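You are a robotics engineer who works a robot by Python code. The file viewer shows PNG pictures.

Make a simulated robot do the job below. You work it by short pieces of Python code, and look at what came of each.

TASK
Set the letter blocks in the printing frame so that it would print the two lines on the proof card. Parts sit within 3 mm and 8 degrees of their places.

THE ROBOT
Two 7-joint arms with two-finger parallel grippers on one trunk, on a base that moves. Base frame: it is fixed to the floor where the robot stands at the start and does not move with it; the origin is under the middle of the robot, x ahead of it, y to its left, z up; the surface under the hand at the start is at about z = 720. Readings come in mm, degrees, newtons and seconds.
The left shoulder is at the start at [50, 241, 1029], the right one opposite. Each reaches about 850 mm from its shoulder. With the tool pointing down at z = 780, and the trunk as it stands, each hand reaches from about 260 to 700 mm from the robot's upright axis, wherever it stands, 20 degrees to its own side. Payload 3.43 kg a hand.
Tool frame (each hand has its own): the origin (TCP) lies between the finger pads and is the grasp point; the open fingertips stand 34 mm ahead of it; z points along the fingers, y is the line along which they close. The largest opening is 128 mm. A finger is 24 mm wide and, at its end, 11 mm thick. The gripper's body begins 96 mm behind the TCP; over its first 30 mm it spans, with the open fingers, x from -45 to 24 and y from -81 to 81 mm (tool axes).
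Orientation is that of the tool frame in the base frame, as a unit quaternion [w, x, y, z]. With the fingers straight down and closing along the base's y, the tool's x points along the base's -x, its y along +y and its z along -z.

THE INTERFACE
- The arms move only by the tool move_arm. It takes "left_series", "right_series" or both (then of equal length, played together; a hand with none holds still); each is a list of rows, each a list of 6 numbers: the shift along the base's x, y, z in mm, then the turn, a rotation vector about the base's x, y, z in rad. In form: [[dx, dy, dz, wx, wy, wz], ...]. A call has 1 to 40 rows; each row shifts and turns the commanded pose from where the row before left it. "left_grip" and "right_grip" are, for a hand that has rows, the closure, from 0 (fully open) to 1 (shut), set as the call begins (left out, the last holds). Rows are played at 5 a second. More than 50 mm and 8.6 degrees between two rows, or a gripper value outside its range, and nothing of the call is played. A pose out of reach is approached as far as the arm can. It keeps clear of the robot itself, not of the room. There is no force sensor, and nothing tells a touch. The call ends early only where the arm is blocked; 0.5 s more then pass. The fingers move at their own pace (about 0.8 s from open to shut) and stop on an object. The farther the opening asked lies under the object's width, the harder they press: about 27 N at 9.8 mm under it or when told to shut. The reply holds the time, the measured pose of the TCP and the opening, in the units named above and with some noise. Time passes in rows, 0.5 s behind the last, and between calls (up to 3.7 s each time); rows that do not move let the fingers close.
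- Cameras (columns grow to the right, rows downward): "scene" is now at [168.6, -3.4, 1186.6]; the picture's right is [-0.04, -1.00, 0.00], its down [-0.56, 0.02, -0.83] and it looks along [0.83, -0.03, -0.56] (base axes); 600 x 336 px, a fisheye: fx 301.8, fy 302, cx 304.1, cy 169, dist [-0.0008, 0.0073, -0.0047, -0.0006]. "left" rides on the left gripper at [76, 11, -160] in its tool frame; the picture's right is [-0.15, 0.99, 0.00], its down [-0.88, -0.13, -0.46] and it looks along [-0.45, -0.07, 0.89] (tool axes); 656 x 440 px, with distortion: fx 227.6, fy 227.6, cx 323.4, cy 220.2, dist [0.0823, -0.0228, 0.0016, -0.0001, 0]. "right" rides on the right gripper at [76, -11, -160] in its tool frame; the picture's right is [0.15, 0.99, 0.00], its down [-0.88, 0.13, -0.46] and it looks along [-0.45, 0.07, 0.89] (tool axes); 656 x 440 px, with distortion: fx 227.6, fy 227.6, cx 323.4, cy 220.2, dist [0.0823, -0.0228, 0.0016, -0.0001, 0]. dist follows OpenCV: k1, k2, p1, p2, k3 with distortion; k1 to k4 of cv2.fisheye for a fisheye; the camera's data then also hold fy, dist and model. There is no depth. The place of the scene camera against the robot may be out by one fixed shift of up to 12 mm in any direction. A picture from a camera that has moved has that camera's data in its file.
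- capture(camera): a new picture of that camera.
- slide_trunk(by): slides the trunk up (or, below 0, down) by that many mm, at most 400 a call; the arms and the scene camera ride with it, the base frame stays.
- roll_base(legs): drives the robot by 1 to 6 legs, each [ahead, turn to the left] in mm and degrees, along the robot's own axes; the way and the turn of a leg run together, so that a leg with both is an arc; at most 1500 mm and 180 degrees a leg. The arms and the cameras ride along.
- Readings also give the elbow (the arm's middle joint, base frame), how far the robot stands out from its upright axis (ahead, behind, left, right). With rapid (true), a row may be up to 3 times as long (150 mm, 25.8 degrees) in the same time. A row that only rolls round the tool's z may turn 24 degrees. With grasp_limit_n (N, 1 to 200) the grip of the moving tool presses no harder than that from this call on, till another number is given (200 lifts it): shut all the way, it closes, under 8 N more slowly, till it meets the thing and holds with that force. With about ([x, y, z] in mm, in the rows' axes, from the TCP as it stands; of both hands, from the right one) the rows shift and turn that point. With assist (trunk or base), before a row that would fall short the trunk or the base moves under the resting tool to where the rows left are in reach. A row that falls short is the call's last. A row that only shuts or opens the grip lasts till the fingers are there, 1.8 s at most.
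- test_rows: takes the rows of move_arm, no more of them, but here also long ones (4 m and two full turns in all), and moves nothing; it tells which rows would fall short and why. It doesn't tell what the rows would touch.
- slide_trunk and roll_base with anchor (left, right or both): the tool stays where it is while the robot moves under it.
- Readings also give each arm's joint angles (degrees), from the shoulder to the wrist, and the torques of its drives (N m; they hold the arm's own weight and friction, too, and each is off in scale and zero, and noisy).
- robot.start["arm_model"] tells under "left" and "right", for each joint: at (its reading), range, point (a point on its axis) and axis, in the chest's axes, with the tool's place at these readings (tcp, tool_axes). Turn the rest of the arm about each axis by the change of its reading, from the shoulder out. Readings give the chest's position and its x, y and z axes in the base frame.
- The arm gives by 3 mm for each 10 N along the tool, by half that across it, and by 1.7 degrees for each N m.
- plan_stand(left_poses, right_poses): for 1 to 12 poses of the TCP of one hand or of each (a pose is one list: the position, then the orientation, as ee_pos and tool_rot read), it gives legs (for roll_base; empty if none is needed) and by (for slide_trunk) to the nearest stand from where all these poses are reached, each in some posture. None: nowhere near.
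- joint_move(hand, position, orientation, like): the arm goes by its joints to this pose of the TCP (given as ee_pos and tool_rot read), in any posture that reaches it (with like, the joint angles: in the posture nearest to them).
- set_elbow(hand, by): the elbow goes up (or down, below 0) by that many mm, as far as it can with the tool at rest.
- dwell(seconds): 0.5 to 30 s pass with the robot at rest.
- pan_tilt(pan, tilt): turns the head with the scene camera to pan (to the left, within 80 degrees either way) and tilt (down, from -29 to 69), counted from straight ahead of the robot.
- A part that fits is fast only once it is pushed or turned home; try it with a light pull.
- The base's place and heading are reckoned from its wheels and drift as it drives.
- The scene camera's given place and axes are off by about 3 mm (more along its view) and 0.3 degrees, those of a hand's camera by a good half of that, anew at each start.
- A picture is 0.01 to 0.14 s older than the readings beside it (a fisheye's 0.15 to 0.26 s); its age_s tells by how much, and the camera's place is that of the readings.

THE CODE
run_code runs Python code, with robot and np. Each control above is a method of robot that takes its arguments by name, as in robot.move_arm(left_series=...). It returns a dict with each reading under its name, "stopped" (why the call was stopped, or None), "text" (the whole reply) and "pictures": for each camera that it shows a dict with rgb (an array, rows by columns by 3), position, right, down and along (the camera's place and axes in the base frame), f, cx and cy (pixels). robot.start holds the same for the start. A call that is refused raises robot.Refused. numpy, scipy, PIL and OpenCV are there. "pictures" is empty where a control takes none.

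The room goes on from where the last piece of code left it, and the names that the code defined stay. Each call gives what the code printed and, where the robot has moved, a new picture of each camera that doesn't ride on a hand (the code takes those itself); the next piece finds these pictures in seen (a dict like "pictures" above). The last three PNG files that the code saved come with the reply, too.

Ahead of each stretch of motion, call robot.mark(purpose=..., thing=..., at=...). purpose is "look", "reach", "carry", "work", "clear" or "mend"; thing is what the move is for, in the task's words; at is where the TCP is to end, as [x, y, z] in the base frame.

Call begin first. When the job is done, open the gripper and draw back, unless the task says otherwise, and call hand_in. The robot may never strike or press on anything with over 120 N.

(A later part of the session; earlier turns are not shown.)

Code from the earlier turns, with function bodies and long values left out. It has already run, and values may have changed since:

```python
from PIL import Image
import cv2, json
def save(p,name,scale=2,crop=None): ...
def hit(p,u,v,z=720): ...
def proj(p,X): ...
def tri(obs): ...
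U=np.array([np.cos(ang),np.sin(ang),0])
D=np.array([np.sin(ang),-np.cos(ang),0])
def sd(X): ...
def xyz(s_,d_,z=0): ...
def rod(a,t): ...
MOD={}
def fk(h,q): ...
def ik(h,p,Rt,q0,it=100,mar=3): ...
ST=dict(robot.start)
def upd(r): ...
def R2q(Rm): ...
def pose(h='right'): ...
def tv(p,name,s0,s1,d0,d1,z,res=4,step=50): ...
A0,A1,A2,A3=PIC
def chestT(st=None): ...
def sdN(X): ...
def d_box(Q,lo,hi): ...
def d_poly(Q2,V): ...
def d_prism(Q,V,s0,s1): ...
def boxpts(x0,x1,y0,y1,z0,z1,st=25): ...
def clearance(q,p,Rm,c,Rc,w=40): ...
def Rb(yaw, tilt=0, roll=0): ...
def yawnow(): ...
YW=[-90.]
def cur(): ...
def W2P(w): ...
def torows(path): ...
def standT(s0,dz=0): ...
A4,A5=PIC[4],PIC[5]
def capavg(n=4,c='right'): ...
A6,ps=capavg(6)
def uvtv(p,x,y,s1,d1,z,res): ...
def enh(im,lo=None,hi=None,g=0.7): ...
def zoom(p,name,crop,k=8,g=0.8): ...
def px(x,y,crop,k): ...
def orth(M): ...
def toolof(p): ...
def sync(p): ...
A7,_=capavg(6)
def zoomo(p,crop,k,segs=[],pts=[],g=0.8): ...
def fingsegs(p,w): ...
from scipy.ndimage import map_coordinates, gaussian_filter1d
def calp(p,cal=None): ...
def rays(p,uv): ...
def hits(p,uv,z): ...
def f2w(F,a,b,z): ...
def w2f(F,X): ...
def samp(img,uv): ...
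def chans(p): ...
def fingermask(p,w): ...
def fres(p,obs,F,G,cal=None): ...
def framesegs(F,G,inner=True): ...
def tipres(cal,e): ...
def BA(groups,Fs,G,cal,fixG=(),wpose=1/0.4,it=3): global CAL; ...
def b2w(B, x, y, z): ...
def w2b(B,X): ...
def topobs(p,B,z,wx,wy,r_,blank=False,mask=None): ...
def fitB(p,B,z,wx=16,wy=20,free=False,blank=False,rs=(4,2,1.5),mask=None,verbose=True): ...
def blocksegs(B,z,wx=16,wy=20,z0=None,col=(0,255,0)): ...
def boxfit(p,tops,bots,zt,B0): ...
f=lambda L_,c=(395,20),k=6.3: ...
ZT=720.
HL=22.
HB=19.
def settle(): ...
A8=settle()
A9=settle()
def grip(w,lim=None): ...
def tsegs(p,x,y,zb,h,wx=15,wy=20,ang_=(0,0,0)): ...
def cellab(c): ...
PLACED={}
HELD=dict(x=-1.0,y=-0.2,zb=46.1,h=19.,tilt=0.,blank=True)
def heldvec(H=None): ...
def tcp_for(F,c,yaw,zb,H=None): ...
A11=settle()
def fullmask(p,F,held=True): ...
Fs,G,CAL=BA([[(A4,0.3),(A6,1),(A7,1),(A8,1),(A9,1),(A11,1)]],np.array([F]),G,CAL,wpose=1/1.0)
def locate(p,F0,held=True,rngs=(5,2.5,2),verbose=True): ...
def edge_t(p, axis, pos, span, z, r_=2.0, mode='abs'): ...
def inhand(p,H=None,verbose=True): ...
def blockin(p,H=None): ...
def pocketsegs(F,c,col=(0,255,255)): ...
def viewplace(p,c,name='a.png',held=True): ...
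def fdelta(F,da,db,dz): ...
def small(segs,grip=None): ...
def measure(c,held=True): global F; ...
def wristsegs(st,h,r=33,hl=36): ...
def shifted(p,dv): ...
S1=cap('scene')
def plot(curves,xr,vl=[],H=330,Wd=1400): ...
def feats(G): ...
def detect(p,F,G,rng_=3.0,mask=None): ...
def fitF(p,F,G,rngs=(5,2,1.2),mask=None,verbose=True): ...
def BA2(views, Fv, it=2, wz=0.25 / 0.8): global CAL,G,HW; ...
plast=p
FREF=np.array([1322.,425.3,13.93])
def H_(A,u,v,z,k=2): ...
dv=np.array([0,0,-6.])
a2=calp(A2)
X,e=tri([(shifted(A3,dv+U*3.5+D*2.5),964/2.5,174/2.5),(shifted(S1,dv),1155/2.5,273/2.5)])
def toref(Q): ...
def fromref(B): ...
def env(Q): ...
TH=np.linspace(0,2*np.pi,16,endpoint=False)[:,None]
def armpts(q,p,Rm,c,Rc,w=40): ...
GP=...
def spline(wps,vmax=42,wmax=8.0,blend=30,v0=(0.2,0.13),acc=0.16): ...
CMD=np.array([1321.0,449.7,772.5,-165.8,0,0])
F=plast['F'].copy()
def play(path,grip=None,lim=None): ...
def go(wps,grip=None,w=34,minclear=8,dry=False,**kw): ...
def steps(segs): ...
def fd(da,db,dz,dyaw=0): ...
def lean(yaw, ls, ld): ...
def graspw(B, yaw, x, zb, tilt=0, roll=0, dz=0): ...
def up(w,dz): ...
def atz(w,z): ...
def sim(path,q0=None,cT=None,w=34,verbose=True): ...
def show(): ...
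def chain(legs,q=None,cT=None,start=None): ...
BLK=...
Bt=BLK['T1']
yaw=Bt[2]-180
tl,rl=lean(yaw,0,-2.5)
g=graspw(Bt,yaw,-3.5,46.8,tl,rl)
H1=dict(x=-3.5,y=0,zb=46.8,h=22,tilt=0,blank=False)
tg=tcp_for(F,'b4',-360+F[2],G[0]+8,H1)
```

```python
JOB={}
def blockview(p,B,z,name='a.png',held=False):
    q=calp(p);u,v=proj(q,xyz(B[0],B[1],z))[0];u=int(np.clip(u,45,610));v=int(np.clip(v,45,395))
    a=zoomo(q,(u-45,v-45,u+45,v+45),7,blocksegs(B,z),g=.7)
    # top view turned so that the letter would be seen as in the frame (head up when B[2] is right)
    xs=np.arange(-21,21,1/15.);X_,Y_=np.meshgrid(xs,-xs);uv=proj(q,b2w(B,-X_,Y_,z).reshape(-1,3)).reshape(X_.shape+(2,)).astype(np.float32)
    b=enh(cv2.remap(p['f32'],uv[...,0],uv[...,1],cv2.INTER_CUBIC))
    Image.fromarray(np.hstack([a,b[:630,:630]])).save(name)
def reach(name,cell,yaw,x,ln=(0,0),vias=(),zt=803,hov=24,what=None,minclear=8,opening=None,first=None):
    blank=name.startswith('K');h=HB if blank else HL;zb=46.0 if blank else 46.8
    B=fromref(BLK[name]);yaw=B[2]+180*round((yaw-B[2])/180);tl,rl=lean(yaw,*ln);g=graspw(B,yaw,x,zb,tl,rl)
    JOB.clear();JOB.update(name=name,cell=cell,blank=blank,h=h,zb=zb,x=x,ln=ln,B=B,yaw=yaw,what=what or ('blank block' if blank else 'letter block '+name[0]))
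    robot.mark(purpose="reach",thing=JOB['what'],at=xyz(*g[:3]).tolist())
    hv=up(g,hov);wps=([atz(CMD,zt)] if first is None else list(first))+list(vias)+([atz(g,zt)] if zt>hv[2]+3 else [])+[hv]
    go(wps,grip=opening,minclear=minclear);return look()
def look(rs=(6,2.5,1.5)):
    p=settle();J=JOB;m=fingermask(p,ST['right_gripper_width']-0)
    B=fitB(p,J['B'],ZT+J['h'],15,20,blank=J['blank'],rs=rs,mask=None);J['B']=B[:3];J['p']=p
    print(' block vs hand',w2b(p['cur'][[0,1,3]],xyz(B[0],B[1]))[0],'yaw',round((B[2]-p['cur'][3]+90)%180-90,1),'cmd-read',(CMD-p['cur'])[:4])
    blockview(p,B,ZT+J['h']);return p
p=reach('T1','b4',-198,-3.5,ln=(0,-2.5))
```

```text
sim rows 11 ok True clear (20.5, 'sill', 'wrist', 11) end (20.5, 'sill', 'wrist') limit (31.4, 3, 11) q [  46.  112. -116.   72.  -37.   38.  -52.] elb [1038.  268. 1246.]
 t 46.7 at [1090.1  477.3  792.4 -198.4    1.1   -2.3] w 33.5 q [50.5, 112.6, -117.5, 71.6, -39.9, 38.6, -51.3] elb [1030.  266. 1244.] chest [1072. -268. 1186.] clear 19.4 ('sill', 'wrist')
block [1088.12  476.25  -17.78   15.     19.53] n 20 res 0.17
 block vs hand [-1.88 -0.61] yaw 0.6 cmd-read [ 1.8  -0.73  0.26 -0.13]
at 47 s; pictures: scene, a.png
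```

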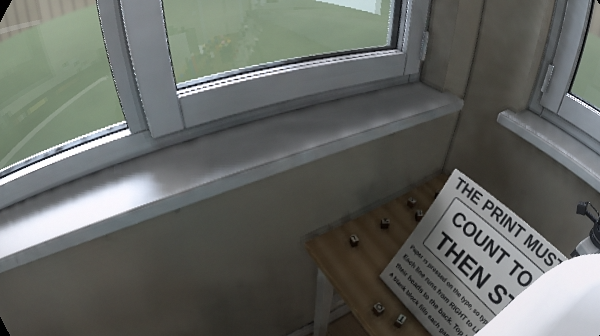

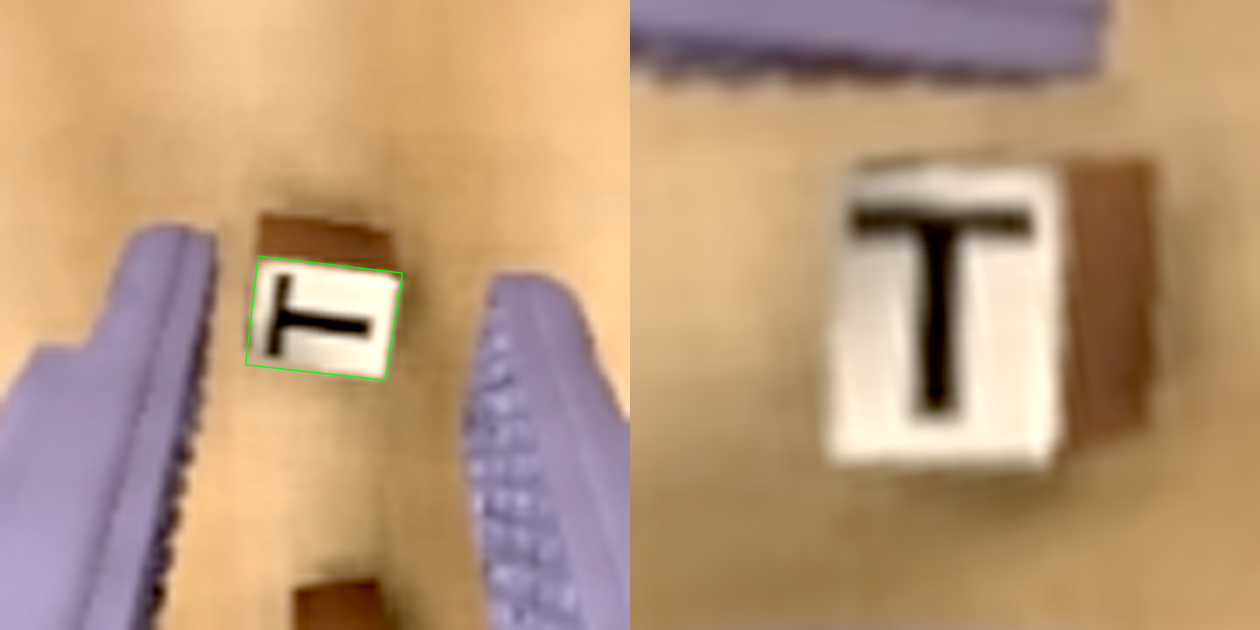

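```python
def grasp(close=True):
    J=JOB;B=J['B'];yaw=B[2]+180*round((J['yaw']-B[2])/180);tl,rl=lean(yaw,*J['ln'])
    if J.get('tilt') is not None: tl,rl=J['tilt']
    g=graspw(B,yaw,J['x'],J['zb'],tl,rl);g[:2]+=0.5*(CMD-J['p']['cur'])[:2]
    mid=g+(CMD-g)*np.array([0,0,.55,0,0,0])
    if abs(tl)>8: mid[:3]=g[:3]+sdv(-Rb(yaw,tl,rl)[:,2])*(CMD-g)[2]*.55
    go([mid,g],vmax=30,blend=8,minclear=6)
    p=settle();m=fingermask(p,ST['right_gripper_width']+5)
    Bn=fitB(p,B,ZT+J['h'],15,20,blank=J['blank'],rs=(3,1.5));t,Rt=p['tool'];J['pg']=p
    v=Rt.T@(xyz(Bn[0],Bn[1],ZT)-t);print(' foot in tool',v)
    ok=np.hypot(*(Bn[:2]-B[:2]))<3.5 and abs((Bn[2]-B[2]))<6
    blockview(p,Bn,ZT+J['h'])
    if not ok or not close: print('NOT CLOSING');return False
    J['B']=Bn[:3];shut(v,tl if abs(tl)>8 else 0);return True
def sdv(v): return np.array([v@U,v@D,v[2]])
def shut(v,tilt=0):
    J=JOB;grip(0,12);HELD.clear();HELD.update(x=v[0],y=0.,zb=v[2],h=J['h'],tilt=-tilt,blank=J['blank'])
    assert 18<ST['right_gripper_width']<21
grasp()
p=settle();inhand(p);print(HELD)
Image.fromarray(np.hstack([zoomo(calp(p),(298,170,353,225),12,[],g=.6),zoomo(calp(p),(298,170,353,225),12,tsegs(p,HELD['x'],0,HELD['zb'],HELD['h']),g=.6)])).save('b.png')
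```

```text
sim rows 4 ok True clear (19.9, 'sill', 'wrist', 0) end (21.7, 'sill', 'wrist') limit (23.9, 3, 4) q [  54.  109. -123.   69.  -37.   36.  -53.] elb [1042.  272. 1227.]
 t 47.7 at [1091.7  477.   768.1 -197.9    1.1   -2.3] w 33.5 q [53.8, 109.0, -123.3, 68.7, -36.7, 36.5, -53.8] elb [1043.  271. 1227.] chest [1072. -268. 1186.] clear 20.6 ('sill', 'wrist')
block [1089.34  477.29  -17.58   15.05   19.48] n 20 res 0.13
 foot in tool [-4.25 -2.18 46.52]
grip t 49.1 w 19.6 None
in hand: x by far top -3.45 (12) near top -3.35 (47) foot -5.75 (0); y -9.30 9.60 (5 15)
{'x': np.float64(-4.247146270214991), 'y': 0.0, 'zb': np.float64(46.516609131495585), 'h': 22.0, 'tilt': 0, 'blank': False}
at 49 s; pictures: scene, a.png, b.png
```

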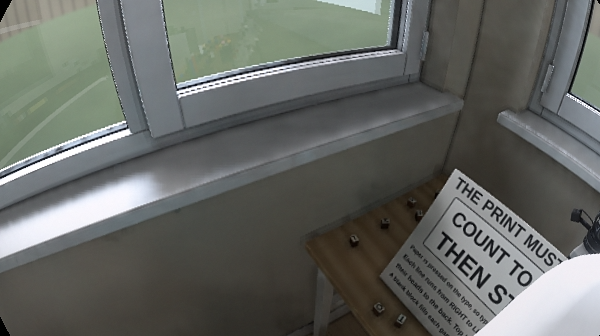

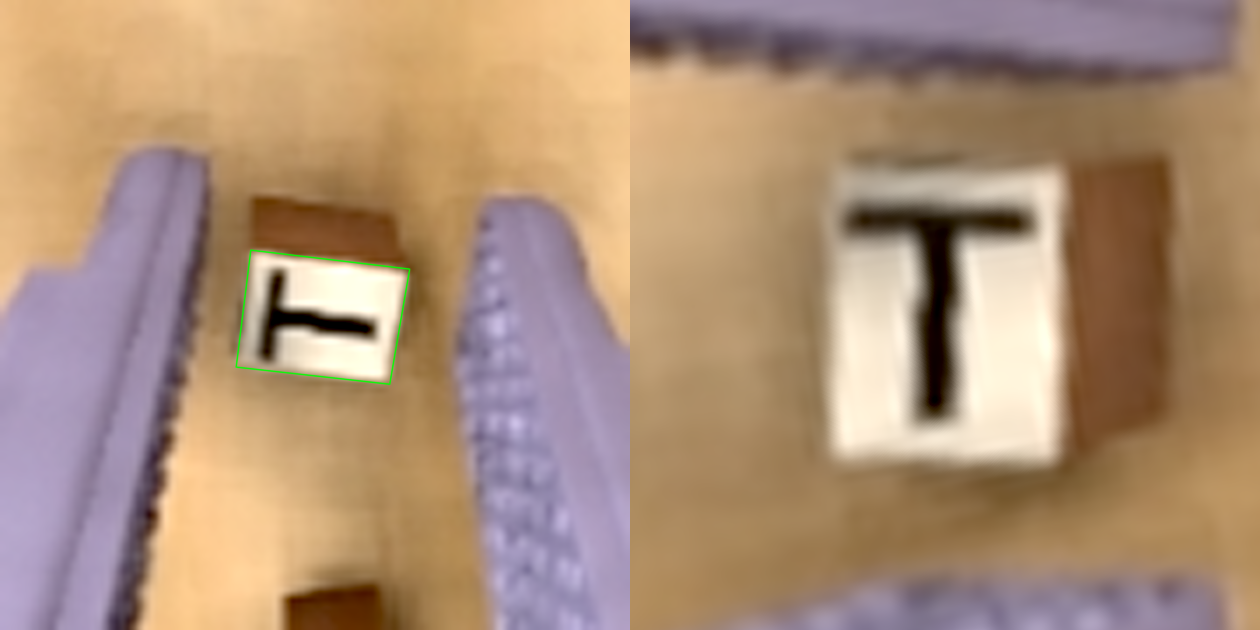

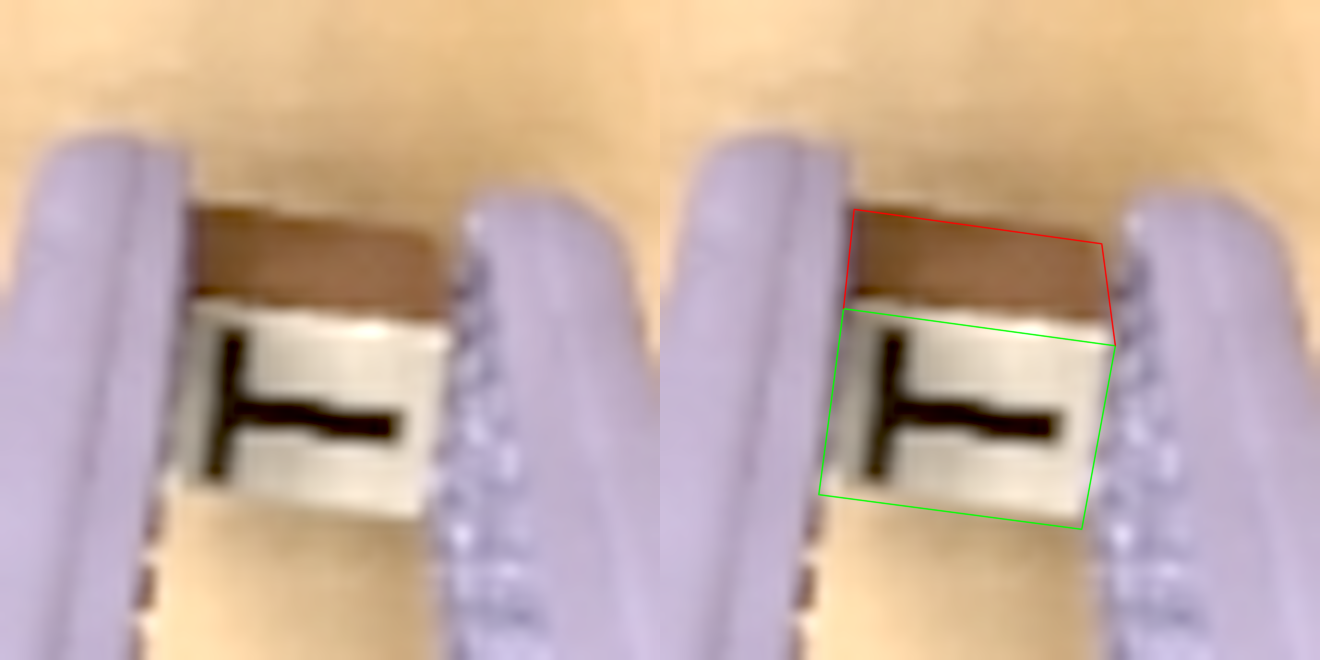

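```python
def edge_h(p,H,pos,z,r_,mode):
    q=calp(dict(p,tool=(np.zeros(3),np.eye(3))));ch=chans(p);tt=np.arange(-r_-1,r_+1.01,0.1)
    T_,L_=np.meshgrid(pos+tt,np.linspace(-7,7,21));X=np.stack([T_,L_,np.full_like(T_,z)],-1).reshape(-1,3)
    X=heldvec(H)+X@rod(np.array([0,1.,0]),np.radians(H['tilt'])).T
    uv=proj(q,X);pr=np.array([samp(c,uv).reshape(T_.shape).mean(0) for c in ch['rgb']])
    g=gaussian_filter1d(pr,2,order=1,mode='nearest',axis=1)
    sc={'abs':np.sqrt((g**2).sum(0)),'b+':g[2],'b-':-g[2],'r-':-g[0],'rb-':g[2]-g[0]}[mode]
    j=10+sc[10:-10].argmax();return tt[j],sc[j]*10
def inhand(p,update=False):
    H=HELD;bl=H['blank']
    xf,s1=edge_h(p,H,-7.5,-H['h'],2.0 if bl else 1.5,'abs' if bl else 'b+');xn,s2=edge_h(p,H,7.5,-H['h'],2,'abs' if bl else 'b-');xb,s3=edge_h(p,H,7.5,0,1.5,'r-')
    print(' in hand dx: far top %.2f (%.0f) near top %.2f (%.0f) foot %.2f (%.0f)'%(xf,s1,xn,s2,xb,s3))
    dx=(xf+xn)/2
    if update and abs(xf-xn)<0.8: H['x']+=dx
    return dx
def shut(v,tilt=None):
    J=JOB;tl=J['pg']['cur'][4];grip(0,12);HELD.clear();HELD.update(x=float(v[0]),y=0.,zb=float(v[2]),h=J['h'],tilt=-float(tl),blank=J['blank'])
    assert 18<ST['right_gripper_width']<21
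    inhand(settle(),True);print(' held',HELD)
HELD['tilt']=-JOB['pg']['cur'][4];inhand(p,True);print(HELD)
def side(c):
    i=int(c[1:]);return (c[0]+str(i-1) in PLACED)*1-(c[0]+str(i+1) in PLACED)*1
def carry(yaw,vias=(),zt=808,zl=797,above=7.5,ld=0,minclear=8,dry=False,first=None):
    J=JOB;c=J['cell'];yaw=F[2]+180*round((yaw-F[2])/180);J['pyaw']=yaw
    if not J['blank'] and J['name'][0] not in 'OHNS': assert abs(((yaw-F[2]-180)-(J['yaw']-J['B'][2])+180)%360-180)<10,'letter would be upside down'
    if side(c): assert side(c)*HELD['x']*np.cos(np.radians(yaw-F[2]-180))<0,'offset on wrong side'
    a,b=cellab(c);rl=lean(yaw,0,ld)[1];Rm=Rb(yaw,-HELD['tilt'],rl)
    tg=np.r_[sd(f2w(F,a+0.7*side(c),b,G[0]+above)-Rm@heldvec()),yaw,-HELD['tilt'],rl]
    if not dry: robot.mark(purpose="carry",thing=J['what']+" into its pocket in the printing frame",at=xyz(*up(tg,-10-above)[:3]).tolist())
    wps=([atz(CMD,zl)] if first is None else list(first))+list(vias)+([atz(tg,zt)] if zt>tg[2]+2 else [])+[tg]
    go(wps,w=20,minclear=minclear,dry=dry,blend=25)
    if dry: return
    return check(True,(5,2,1.2))
def check(upd_=False,rngs=(3,1.5,1.2)):
    global F
    c=JOB['cell'];p=settle();F=locate(p,F,True,rngs=rngs,verbose=upd_);inhand(p,upd_);Q,dy=blockin(p);a,b=cellab(c)
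    p['err']=np.array([Q[0]-a,Q[1]-b,Q[2]-G[0],dy]);JOB['p']=p
    print(' ERR a,b,h,yaw',p['err'],'cmd-read',(CMD-p['cur'])[:4],'tq',ST['right_joint torques']);viewplace(p,c);return p
p=carry(-346,vias=[(1130,415,797,-235),(1235,402,803,-300)])
```

```text
in hand dx: far top 0.50 (12) near top 0.50 (48) foot -1.00 (2)
{'x': np.float64(-3.747146270214988), 'y': 0.0, 'zb': np.float64(46.516609131495585), 'h': 22.0, 'tilt': np.float64(-0.9230744642729004), 'blank': False}
 sim rows 24 ok True clear (18.4, 'sill', 'hand', 19) end (23.9, 'sill', 'hand') limit (23.9, 3, 0) q [-21. 100. -36.  64. -48.  48. 121.] elb [1147.  281. 1222.]
 t 54.3 at [1295.9  457.1  794.8 -345.8    0.7    0.1] w 19.6 q [-25.8, 102.3, -34.4, 64.8, -42.8, 46.3, 119.2] elb [1154.  277. 1230.] chest [1073. -267. 1186.] clear 23.2 ('sill', 'hand')
frame [1320.13  426.62   13.95] dz,tilts [-0.51 -0.04 -0.02] (3dof [1320.13  426.5    13.98] ) n [26 30] res 0.05
 in hand dx: far top -0.40 (31) near top 0.00 (33) foot 0.40 (18)
 ERR a,b,h,yaw [1.63 1.72 6.96 0.15] cmd-read [-0.53 -1.99  0.04 -0.08] tq [3.15, 10.81, 3.37, -5.17, -0.13, 0.1, -0.01]
at 54 s; pictures: scene, a.png
```

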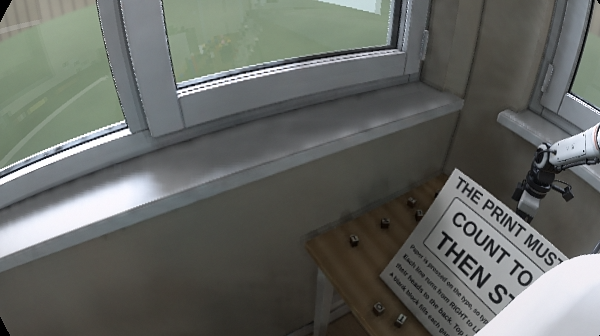

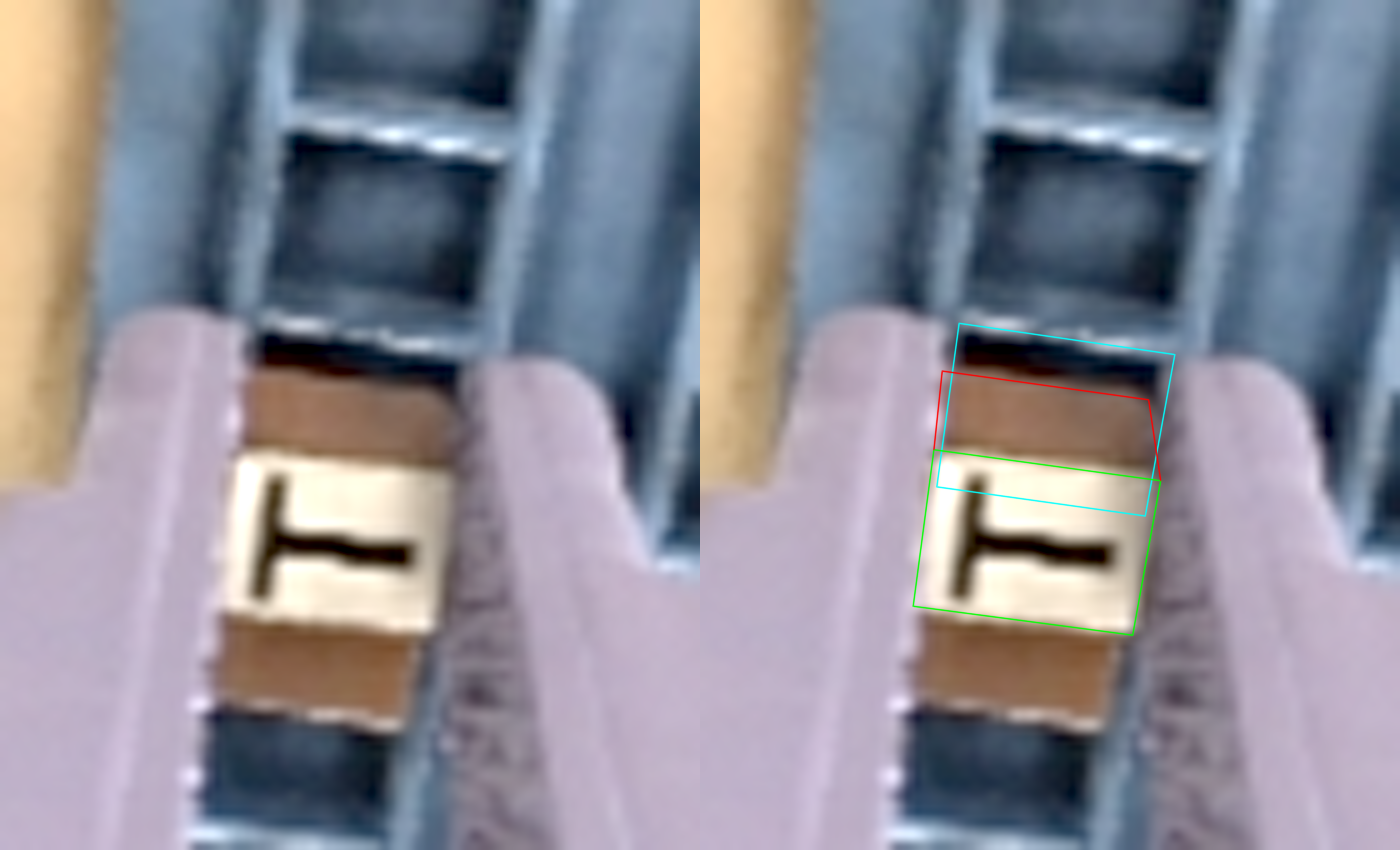

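```python
LOG=[]
def toab(v):
    th=np.radians(F[2]);return np.array([v[0]*np.cos(th)-v[1]*np.sin(th),v[0]*np.sin(th)+v[1]*np.cos(th)])
def align(h_to,k=0.4,then=None,gain=1.0):
    p=JOB['p'];e=p['err'];cr=toab(CMD-p['cur']);dl=-e[:2]*gain-k*cr
    dz=h_to-e[2];segs=[(fd(dl[0],dl[1],dz,-e[3] if abs(e[3])>0.3 else 0),2)]
    if then is not None: segs.append((fd(0,0,then-h_to),2))
    steps(segs);p2=check();LOG.append(dict(e=e,cr=cr,dl=dl,dz=dz,then=then,e2=p2['err'],cr2=toab(CMD-p2['cur']),yaw=CMD[3]));return p2
p=align(2.0)
```

```text
in hand dx: far top -0.10 (33) near top 0.10 (34) foot 1.50 (8)
 ERR a,b,h,yaw [-0.69  0.89  1.92  0.2 ] cmd-read [-0.33 -2.75  0.37 -0.14] tq [3.03, 11.17, 3.06, -4.53, -0.09, -0.03, 0.0]
at 55 s; pictures: scene, a.png
```

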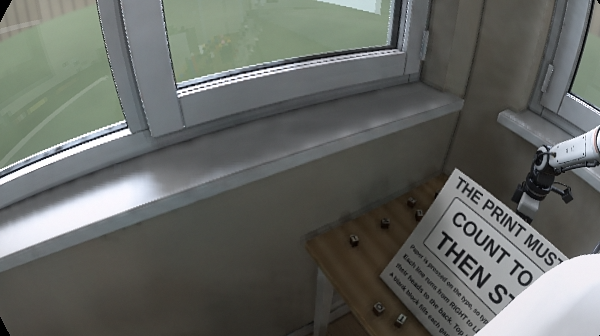

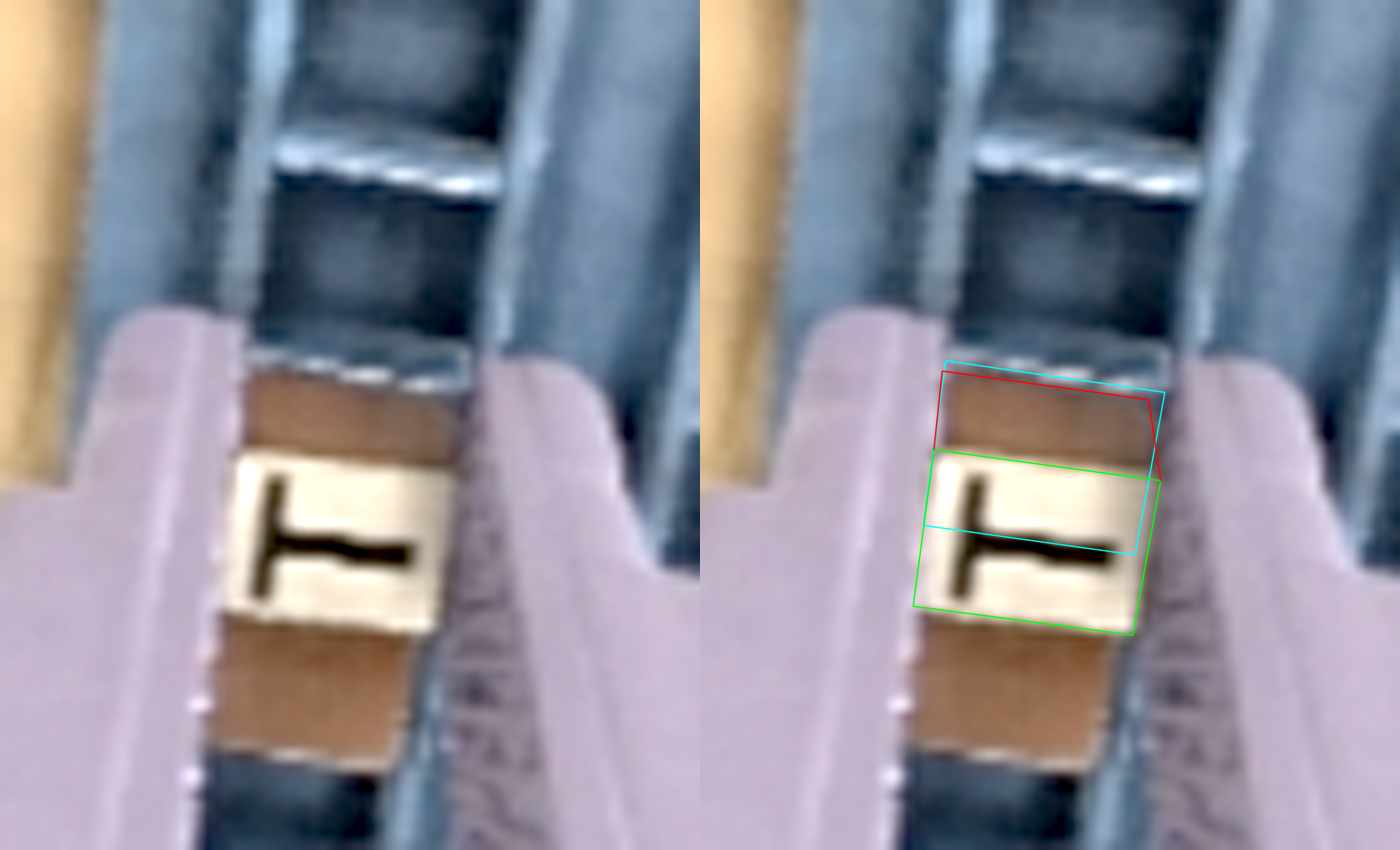

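```python
p=align(0.8,k=0,then=-3.0)
```

```text
in hand dx: far top -0.20 (35) near top 0.10 (31) foot 1.50 (26)
 ERR a,b,h,yaw [ 0.69  0.13 -3.48  0.27] cmd-read [-1.5  -1.77  0.71 -0.25] tq [3.79, 11.4, 3.07, -4.49, -0.01, -0.05, -0.09]
at 56 s; pictures: scene, a.png
```

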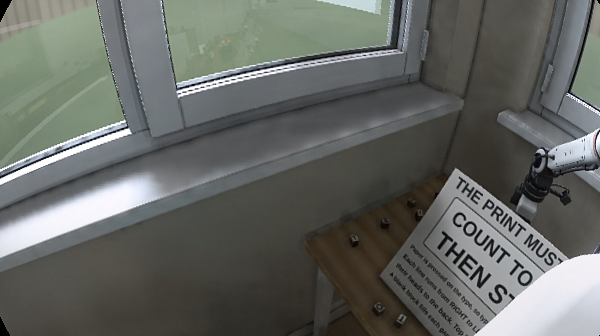

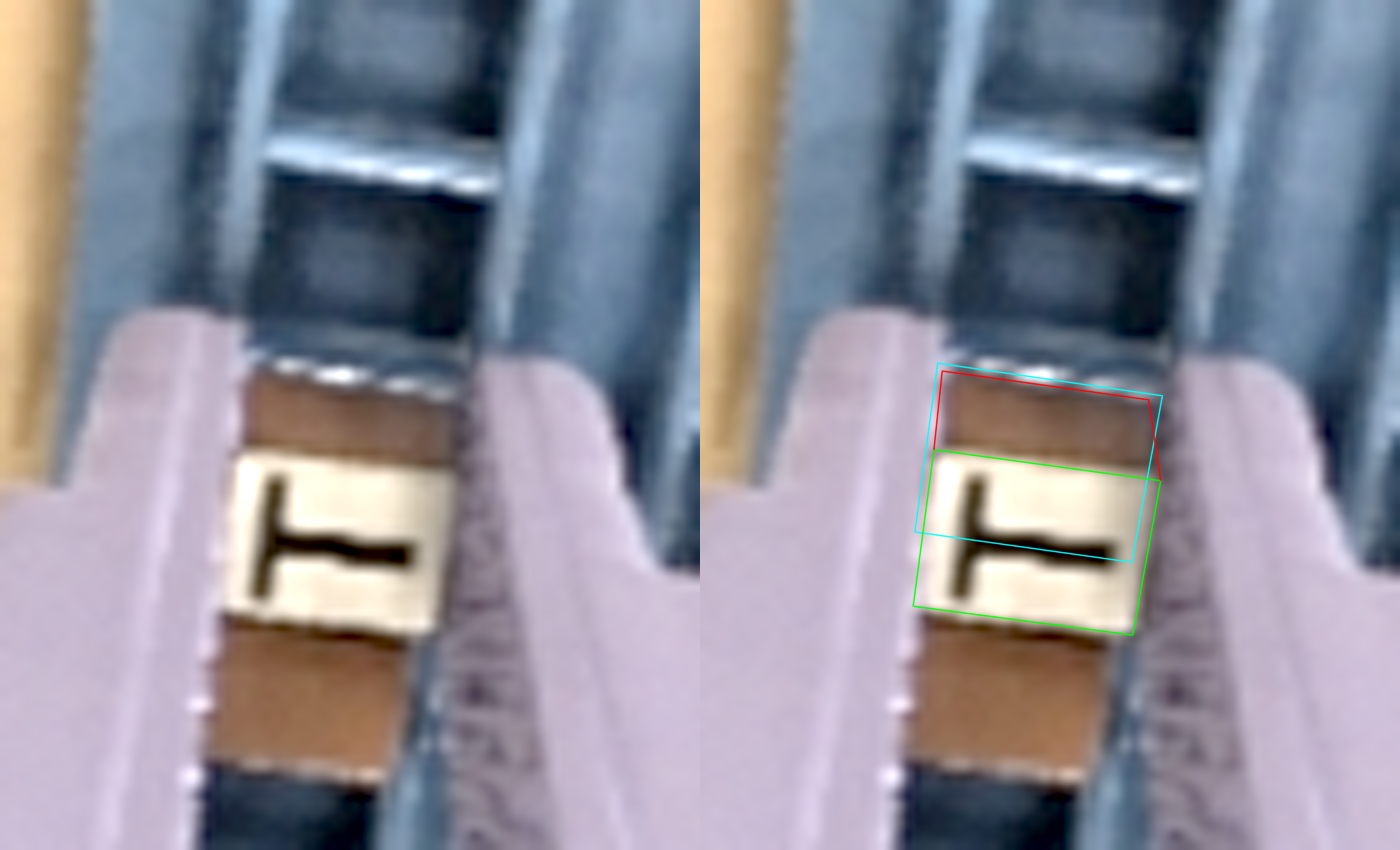

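```python
def seat(depth=-10.2,opening=34):
    global F
    e=JOB['p']['err'];assert e[2]<-2
    steps([(fd(-e[0]*.5,-e[1]*.5,depth-e[2]),2)]);p=check()
    assert p['err'][2]<depth+2.2,'not down'
    robot.mark(purpose="clear",thing=JOB['what'],at=xyz(*atz(CMD,803)[:3]).tolist())
    grip(opening);PLACED[JOB['cell']]=JOB['h'];DONE[JOB['cell']]=JOB['name']
    p=settle();F=locate(p,F,True,rngs=(4,2,1.2),verbose=False);seated(p,JOB['cell']);viewplace(p,JOB['cell'],held=False);return p
DONE={'b5':'K1'}
def seated(p,c):
    p2=dict(p,tool=p['tool2']);Fp=p['F'];Xc=sd(f2w(Fp,*cellab(c),0));h=PLACED[c]
    Bx=fitB(p2,(Xc[0],Xc[1],-180+Fp[2]),G[1]+h,15,20,blank=h<20,rs=(2,1.2),verbose=False)
    o=w2f(Fp,xyz(Bx[0],Bx[1]))[0][:2]-cellab(c);print(' seated',c,o,'turn',round(Bx[2]+180-Fp[2],1));return o
p=seat()
B=fitB(A9,BLK['K2'],ZT+HB,15,20,blank=True,rs=(3,1.5));BLK['K2']=tuple(B[:3]+[0.3,-0.5,0])
for tl in (-12,-15):
    g=graspw(BLK['K2'],B[2]-180,0,46.0,tl,0);hv=g.copy();hv[:3]+=sdv(-Rb(*g[3:])[:,2])*24;print(g)
    Hh=dict(x=0,y=0,zb=46,h=19,tilt=-tl,blank=True);tg=tcp_for(F,'f4',-166,G[0]+8,Hh)
    chain([[atz(CMD,803),(1235,402,803,-300),(1100,410,803,-230,tl/2),atz(hv,800),hv],[g],[atz(hv,797),(1100,440,797,-150,tl),atz(tg,808),tg]])
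```

```text
in hand dx: far top -0.30 (33) near top 0.10 (30) foot -0.40 (14)
 ERR a,b,h,yaw [ 0.36 -0.29 -9.18  0.2 ] cmd-read [-0.65 -1.14 -1.04 -0.16] tq [3.57, 10.63, 2.82, -4.88, -0.05, -0.04, -0.08]
grip t 57.9 w 33.8 None
 seated b4 [0.74 0.37] turn 1.0
block [965.39 511.47  41.43  15.12  20.01] n 19 res 0.08
[ 970.21  506.98  765.37 -138.57  -12.      0.  ]
 sim rows 31 ok True clear (13.6, 'sill', 'flange', 30) end (14.9, 'sill', 'wrist') limit (13.9, 3, 31) q [  63.  117. -133.   66.  -51.   37. -112.] elb [ 998.  257. 1230.]
 sim rows 3 ok True clear (12.5, 'sill', 'wrist', 3) end (12.5, 'sill', 'wrist') limit (5.3, 3, 3) q [  71.  114. -142.   61.  -48.   36. -114.] elb [1002.  262. 1208.]
 sim rows 14 ok True clear (12.5, 'sill', 'wrist', 0) end (69.8, 'card', 'hand') limit (5.3, 3, 0) q [ 32.  91. -66.  74. -86.  68. -31.] elb [1131.  285. 1179.]
[ 971.32  506.    765.01 -138.57  -15.      0.  ]
 sim rows 31 ok True clear (14.4, 'sill', 'hand', 13) end (22.5, 'wall', 'hand') limit (16.1, 3, 31) q [  56.  115. -131.   69.  -52.   32. -107.] elb [1012.  261. 1240.]
 sim rows 3 ok True clear (18.3, 'wall', 'hand', 3) end (18.3, 'wall', 'hand') limit (7.2, 3, 3) q [  64.  112. -140.   65.  -49.   31. -109.] elb [1016.  266. 1218.]
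 sim rows 14 ok True clear (18.3, 'wall', 'hand', 0) end (69.4, 'card', 'hand') limit (7.2, 3, 0) q [ 30.  88. -61.  72. -90.  73. -30.] elb [1138.  285. 1167.]
at 58 s; pictures: scene, a.png
```

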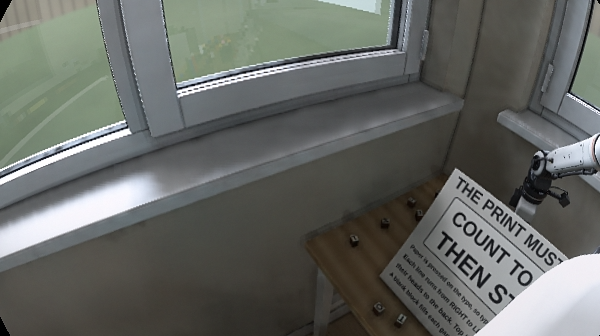

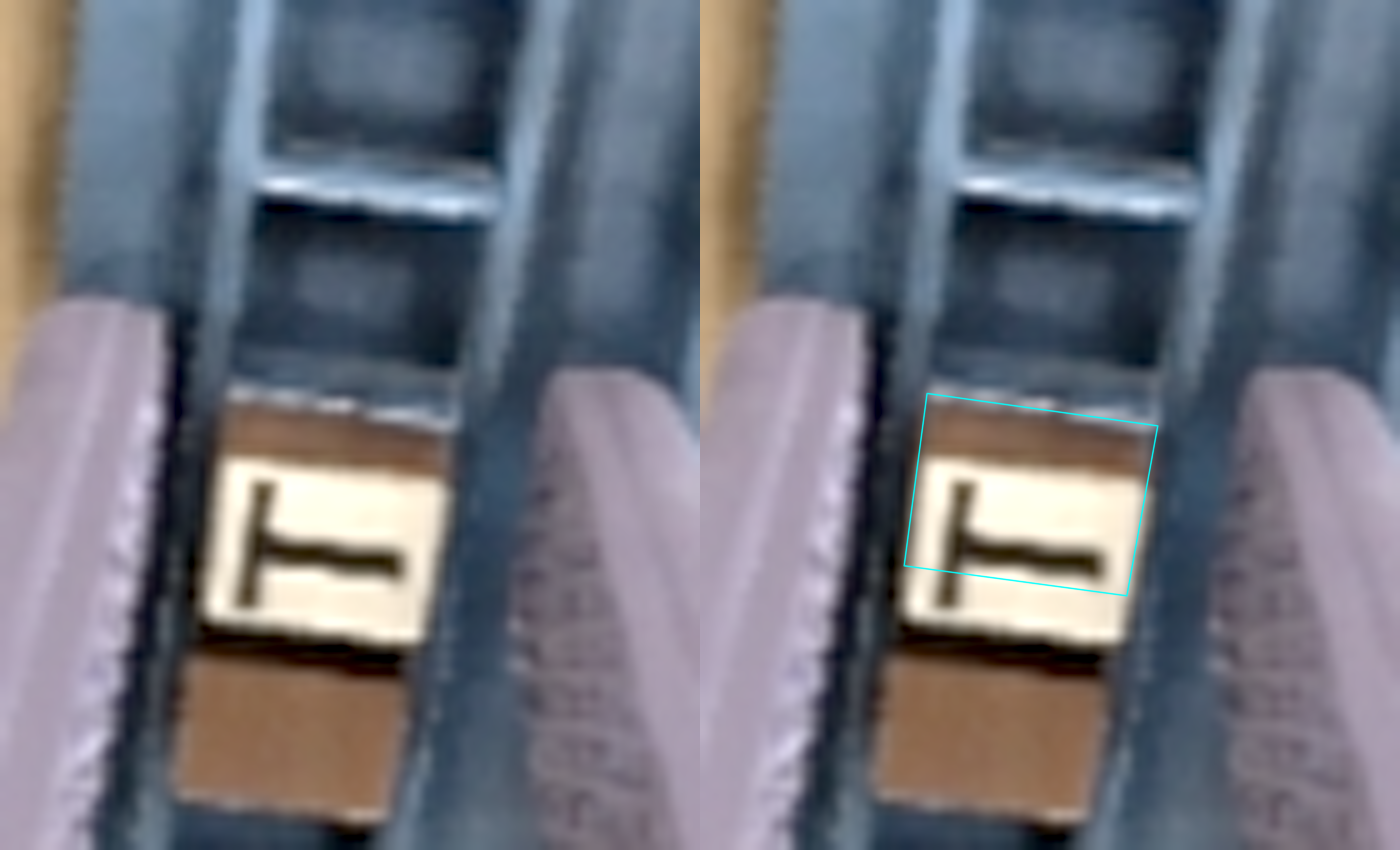

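```python
def reach(name,cell,yaw,x,ln=(0,0),vias=(),zt=803,hov=24,what=None,minclear=8,opening=None,first=None,tilt=None,zb=None,dry=False):
    blank=name.startswith('K');h=HB if blank else HL;zb=zb or (46.0 if blank else 46.8)
    B=fromref(BLK[name]);yaw=B[2]+180*round((yaw-B[2])/180);tl,rl=tilt or lean(yaw,*ln);g=graspw(B,yaw,x,zb,tl,rl)
    JOB.clear();JOB.update(name=name,cell=cell,blank=blank,h=h,zb=zb,x=x,ln=ln,B=B,yaw=yaw,tilt=tilt,what=what or ('blank block' if blank else 'letter block '+name[0]))
    hv=g.copy();hv[:3]+=sdv(-Rb(*g[3:])[:,2])*hov;wps=([atz(CMD,zt)] if first is None else list(first))+list(vias)+([atz(hv,zt)] if zt>hv[2]+3 else [])+[hv]
    if dry: return go(wps,dry=True)
    robot.mark(purpose="reach",thing=JOB['what'],at=xyz(*g[:3]).tolist())
    go(wps,grip=opening,minclear=minclear);return look()
p=reach('K2','f4',-139,2,tilt=(-14.5,0),zb=46.5,vias=[(1235,398,803,-300),(1100,402,800,-230,-7)],zt=801)
```

```text
sim rows 31 ok True clear (19.1, 'sill', 'flange', 30) end (19.6, 'wall', 'hand') limit (15.3, 3, 31) q [  59.  116. -132.   68.  -52.   33. -108.] elb [1006.  259. 1237.]
 t 64.5 at [ 972.4  504.9  789.5 -138.7  -14.6   -0.1] w 33.8 q [58.9, 116.0, -131.4, 68.2, -53.2, 33.5, -107.3] elb [1007.  255. 1238.] chest [1072. -267. 1186.] clear 18.9 ('wall', 'hand')
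block [965.95 513.07  42.16  15.16  20.04] n 20 res 0.23
 block vs hand [-8.82  1.04] yaw 0.8 cmd-read [ 1.37 -2.44 -1.26  0.01]
at 64 s; pictures: scene, a.png
```

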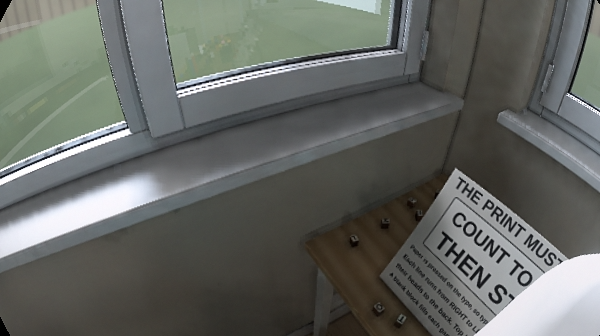

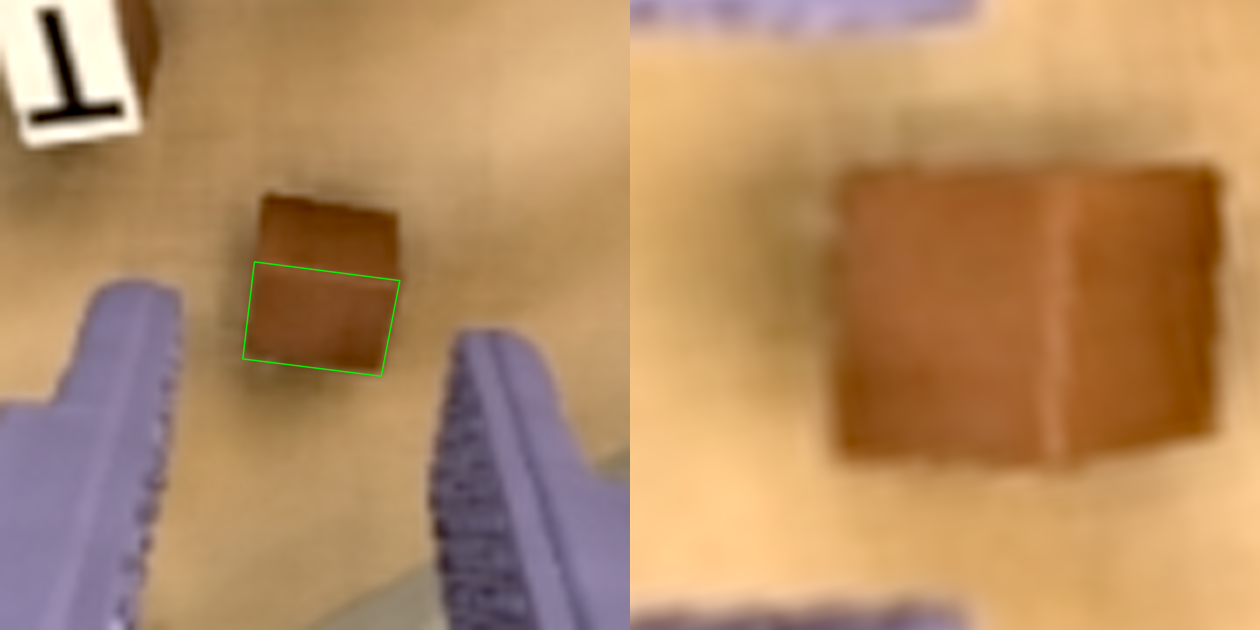

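```python
if grasp():
    w1=CMD.copy();w1[:3]+=sdv(-Rb(*w1[3:])[:,2])*34
    p=carry(-166,first=[w1],vias=[(1100,440,800,-150,-14.5)],zt=806)
```

```text
sim rows 4 ok True clear (16.1, 'wall', 'hand', 4) end (16.1, 'wall', 'hand') limit (6.9, 3, 4) q [  67.  113. -140.   64.  -51.   32. -110.] elb [1009.  264. 1215.]
 t 65.6 at [ 970.   508.9  767.7 -137.7  -14.5   -0.1] w 33.8 q [66.4, 113.3, -139.7, 63.6, -50.8, 32.4, -110.7] elb [1010.  264. 1214.] chest [1072. -267. 1186.] clear 15.6 ('wall', 'hand')
block [964.64 512.56  41.02  14.97  20.05] n 20 res 0.13
 foot in tool [ 8.17 -1.18 47.89]
grip t 67.2 w 19.5 None
 in hand dx: far top 0.40 (15) near top -0.10 (36) foot -0.70 (3)
 held {'x': np.float64(8.32487050523841), 'y': 0.0, 'zb': 47.88740695689684, 'h': 19.0, 'tilt': 14.639710612134367, 'blank': True}
 sim rows 14 ok True clear (16.1, 'wall', 'hand', 0) end (69.6, 'card', 'hand') limit (6.9, 3, 0) q [ 32.  90. -65.  73. -88.  72. -31.] elb [1133.  285. 1175.]
 t 70.5 at [1309.4  407.8  796.1 -166.2  -14.5   -0.1] w 19.5 q [28.8, 90.7, -61.6, 73.7, -87.7, 71.1, -30.6] elb [1129.  284. 1177.] chest [1071. -267. 1183.] clear 68.8 ('card', 'hand')
frame [1322.02  425.18   13.93] dz,tilts [-1.13 -0.06  0.13] (3dof [1321.73  425.5    13.92] ) n [26 42] res 0.07
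 in hand dx: far top 0.00 (16) near top -0.20 (38) foot 1.10 (23)
 ERR a,b,h,yaw [-3.77  0.95  7.23 -0.12] cmd-read [ 2.5  -0.66 -0.85  0.06] tq [3.56, 10.27, 5.39, -1.51, -0.08, 0.14, -0.09]
at 70 s; pictures: scene, a.png
```

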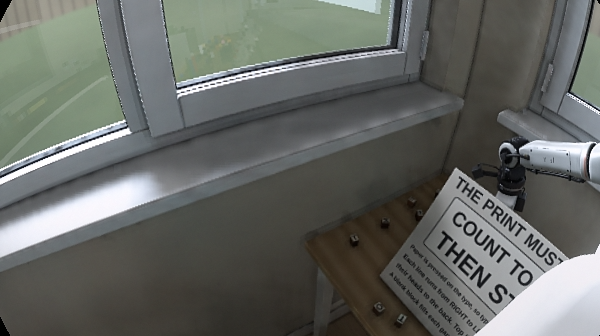

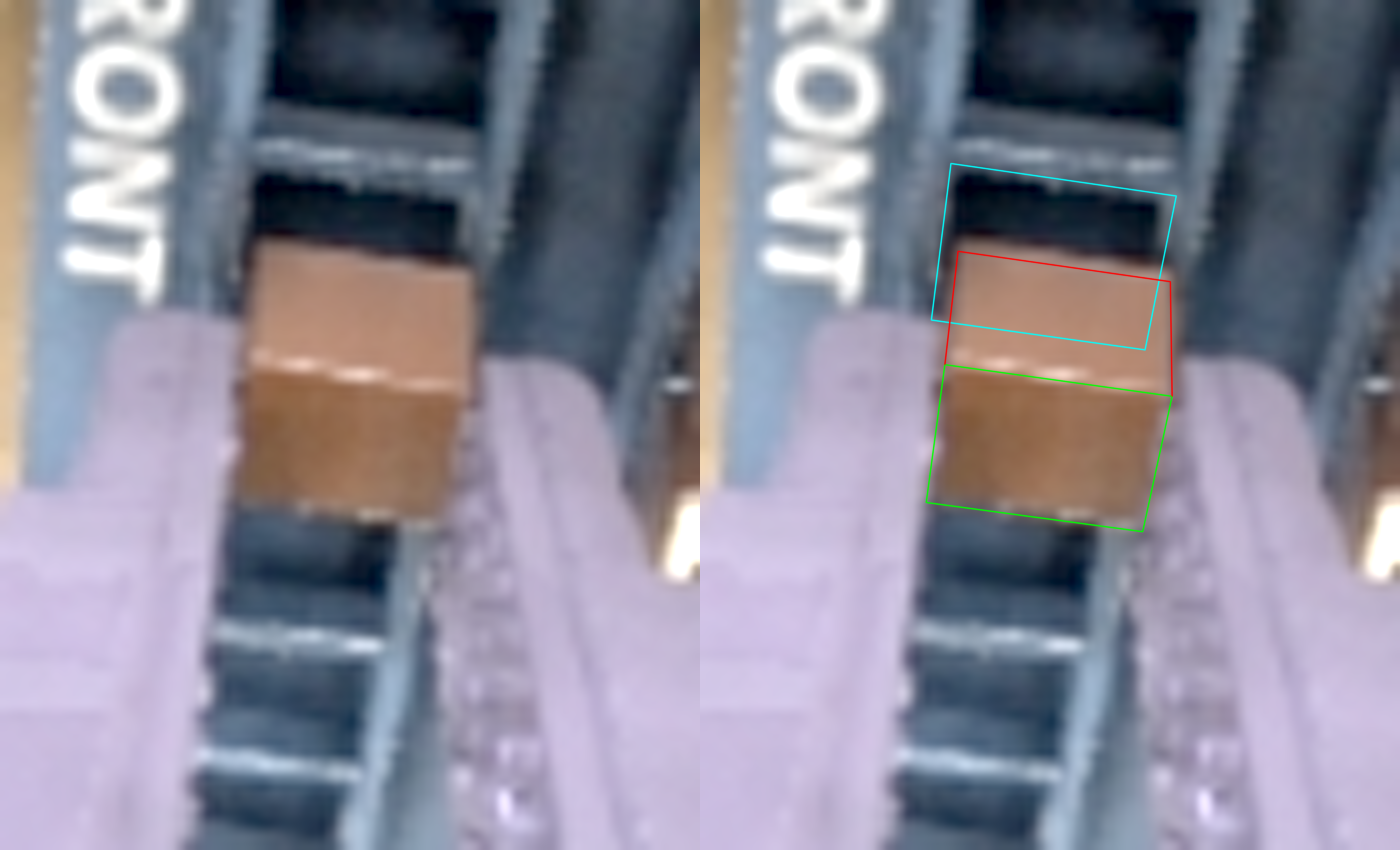

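```python
def inhand(p,update=False):
    H=HELD;bl=H['blank']
    xf,s1=edge_h(p,H,-7.5,-H['h'],2.0 if bl else 1.5,'abs' if bl else 'b+');xn,s2=edge_h(p,H,7.5,-H['h'],2,'abs' if bl else 'b-');xb,s3=edge_h(p,H,7.5,0,1.8,'r-')
    dx=(xf+xn)/2 if abs(xf-xn)<0.8 else (xn-0.15 if not bl else 0)
    if s3>=10 and abs(xb-0.35-dx)<1.2: dx=0.4*dx+0.6*(xb-0.35)
    print(' in hand: far top %.2f (%.0f) near top %.2f (%.0f) foot %.2f (%.0f) -> %.2f'%(xf,s1,xn,s2,xb,s3,dx))
    if update: H['x']+=dx
    return dx
p=check(True)
p=align(2.0,k=0.15)
```

```text
frame [1322.03  425.19   13.94] dz,tilts [-1.13 -0.05  0.14] (3dof [1321.74  425.51   13.94] ) n [26 42] res 0.07
 in hand: far top 0.10 (16) near top -0.10 (37) foot 1.20 (22) -> 0.51
 ERR a,b,h,yaw [-3.28  0.93  7.09 -0.14] cmd-read [ 2.5  -0.66 -0.85  0.06] tq [3.56, 10.27, 5.39, -1.51, -0.08, 0.14, -0.09]
 in hand: far top -0.40 (20) near top -0.70 (36) foot 0.60 (25) -> -0.07
 ERR a,b,h,yaw [ 0.17  1.63  3.17 -0.15] cmd-read [ 1.71 -1.91 -1.    0.01] tq [4.12, 9.61, 5.68, -1.58, -0.25, 0.15, -0.02]
at 71 s; pictures: scene, a.png
```

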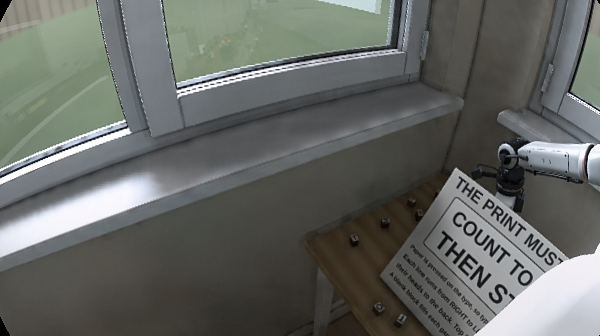

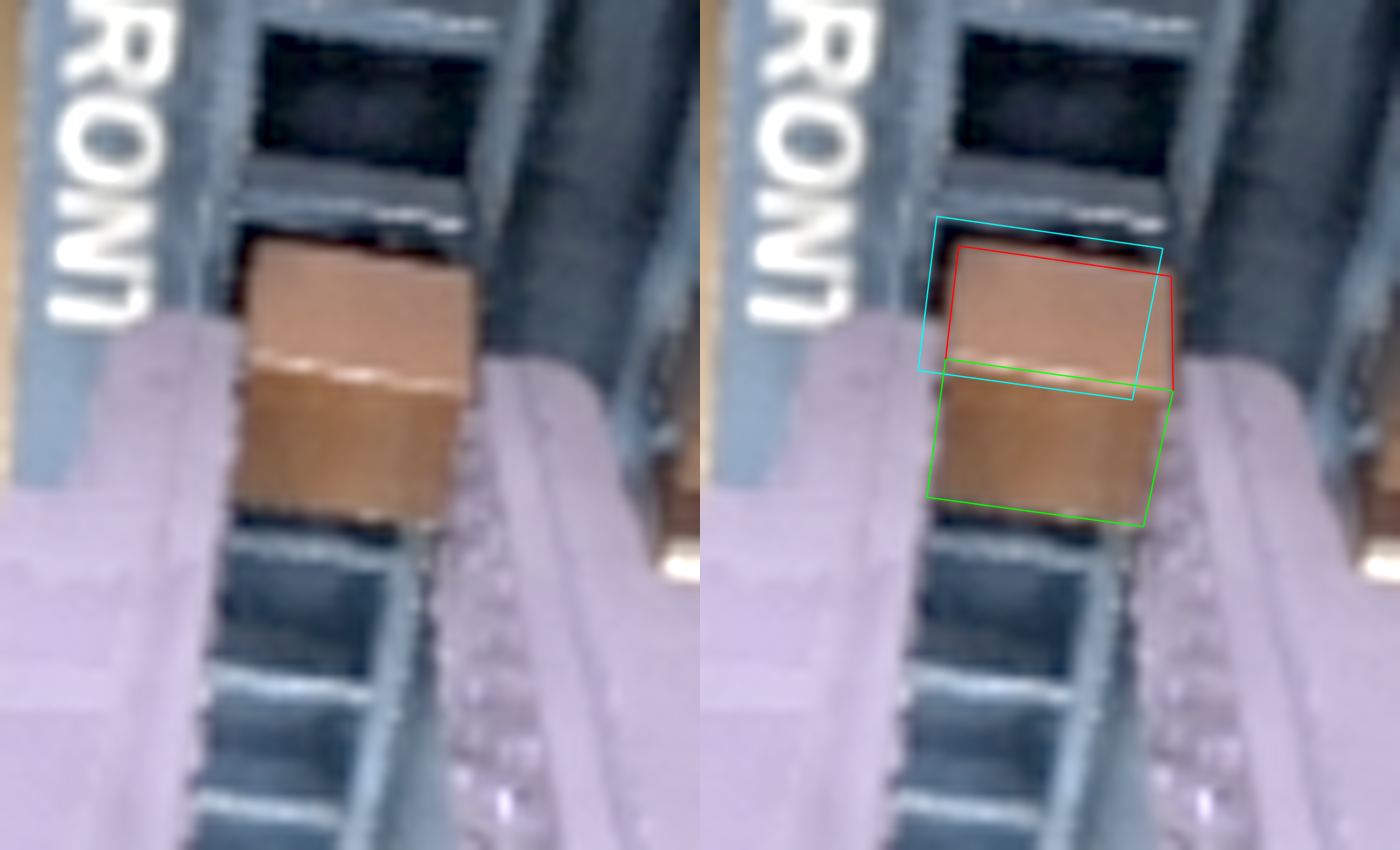

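```python
p=align(1.2,k=0)
```

```text
in hand: far top -0.40 (22) near top -0.60 (34) foot 0.60 (20) -> -0.05
 ERR a,b,h,yaw [ 0.51 -0.69  1.07 -0.09] cmd-read [ 0.72 -1.13 -1.68  0.04] tq [3.61, 9.79, 5.59, -2.15, -0.08, 0.17, -0.08]
at 72 s; pictures: scene, a.png
```

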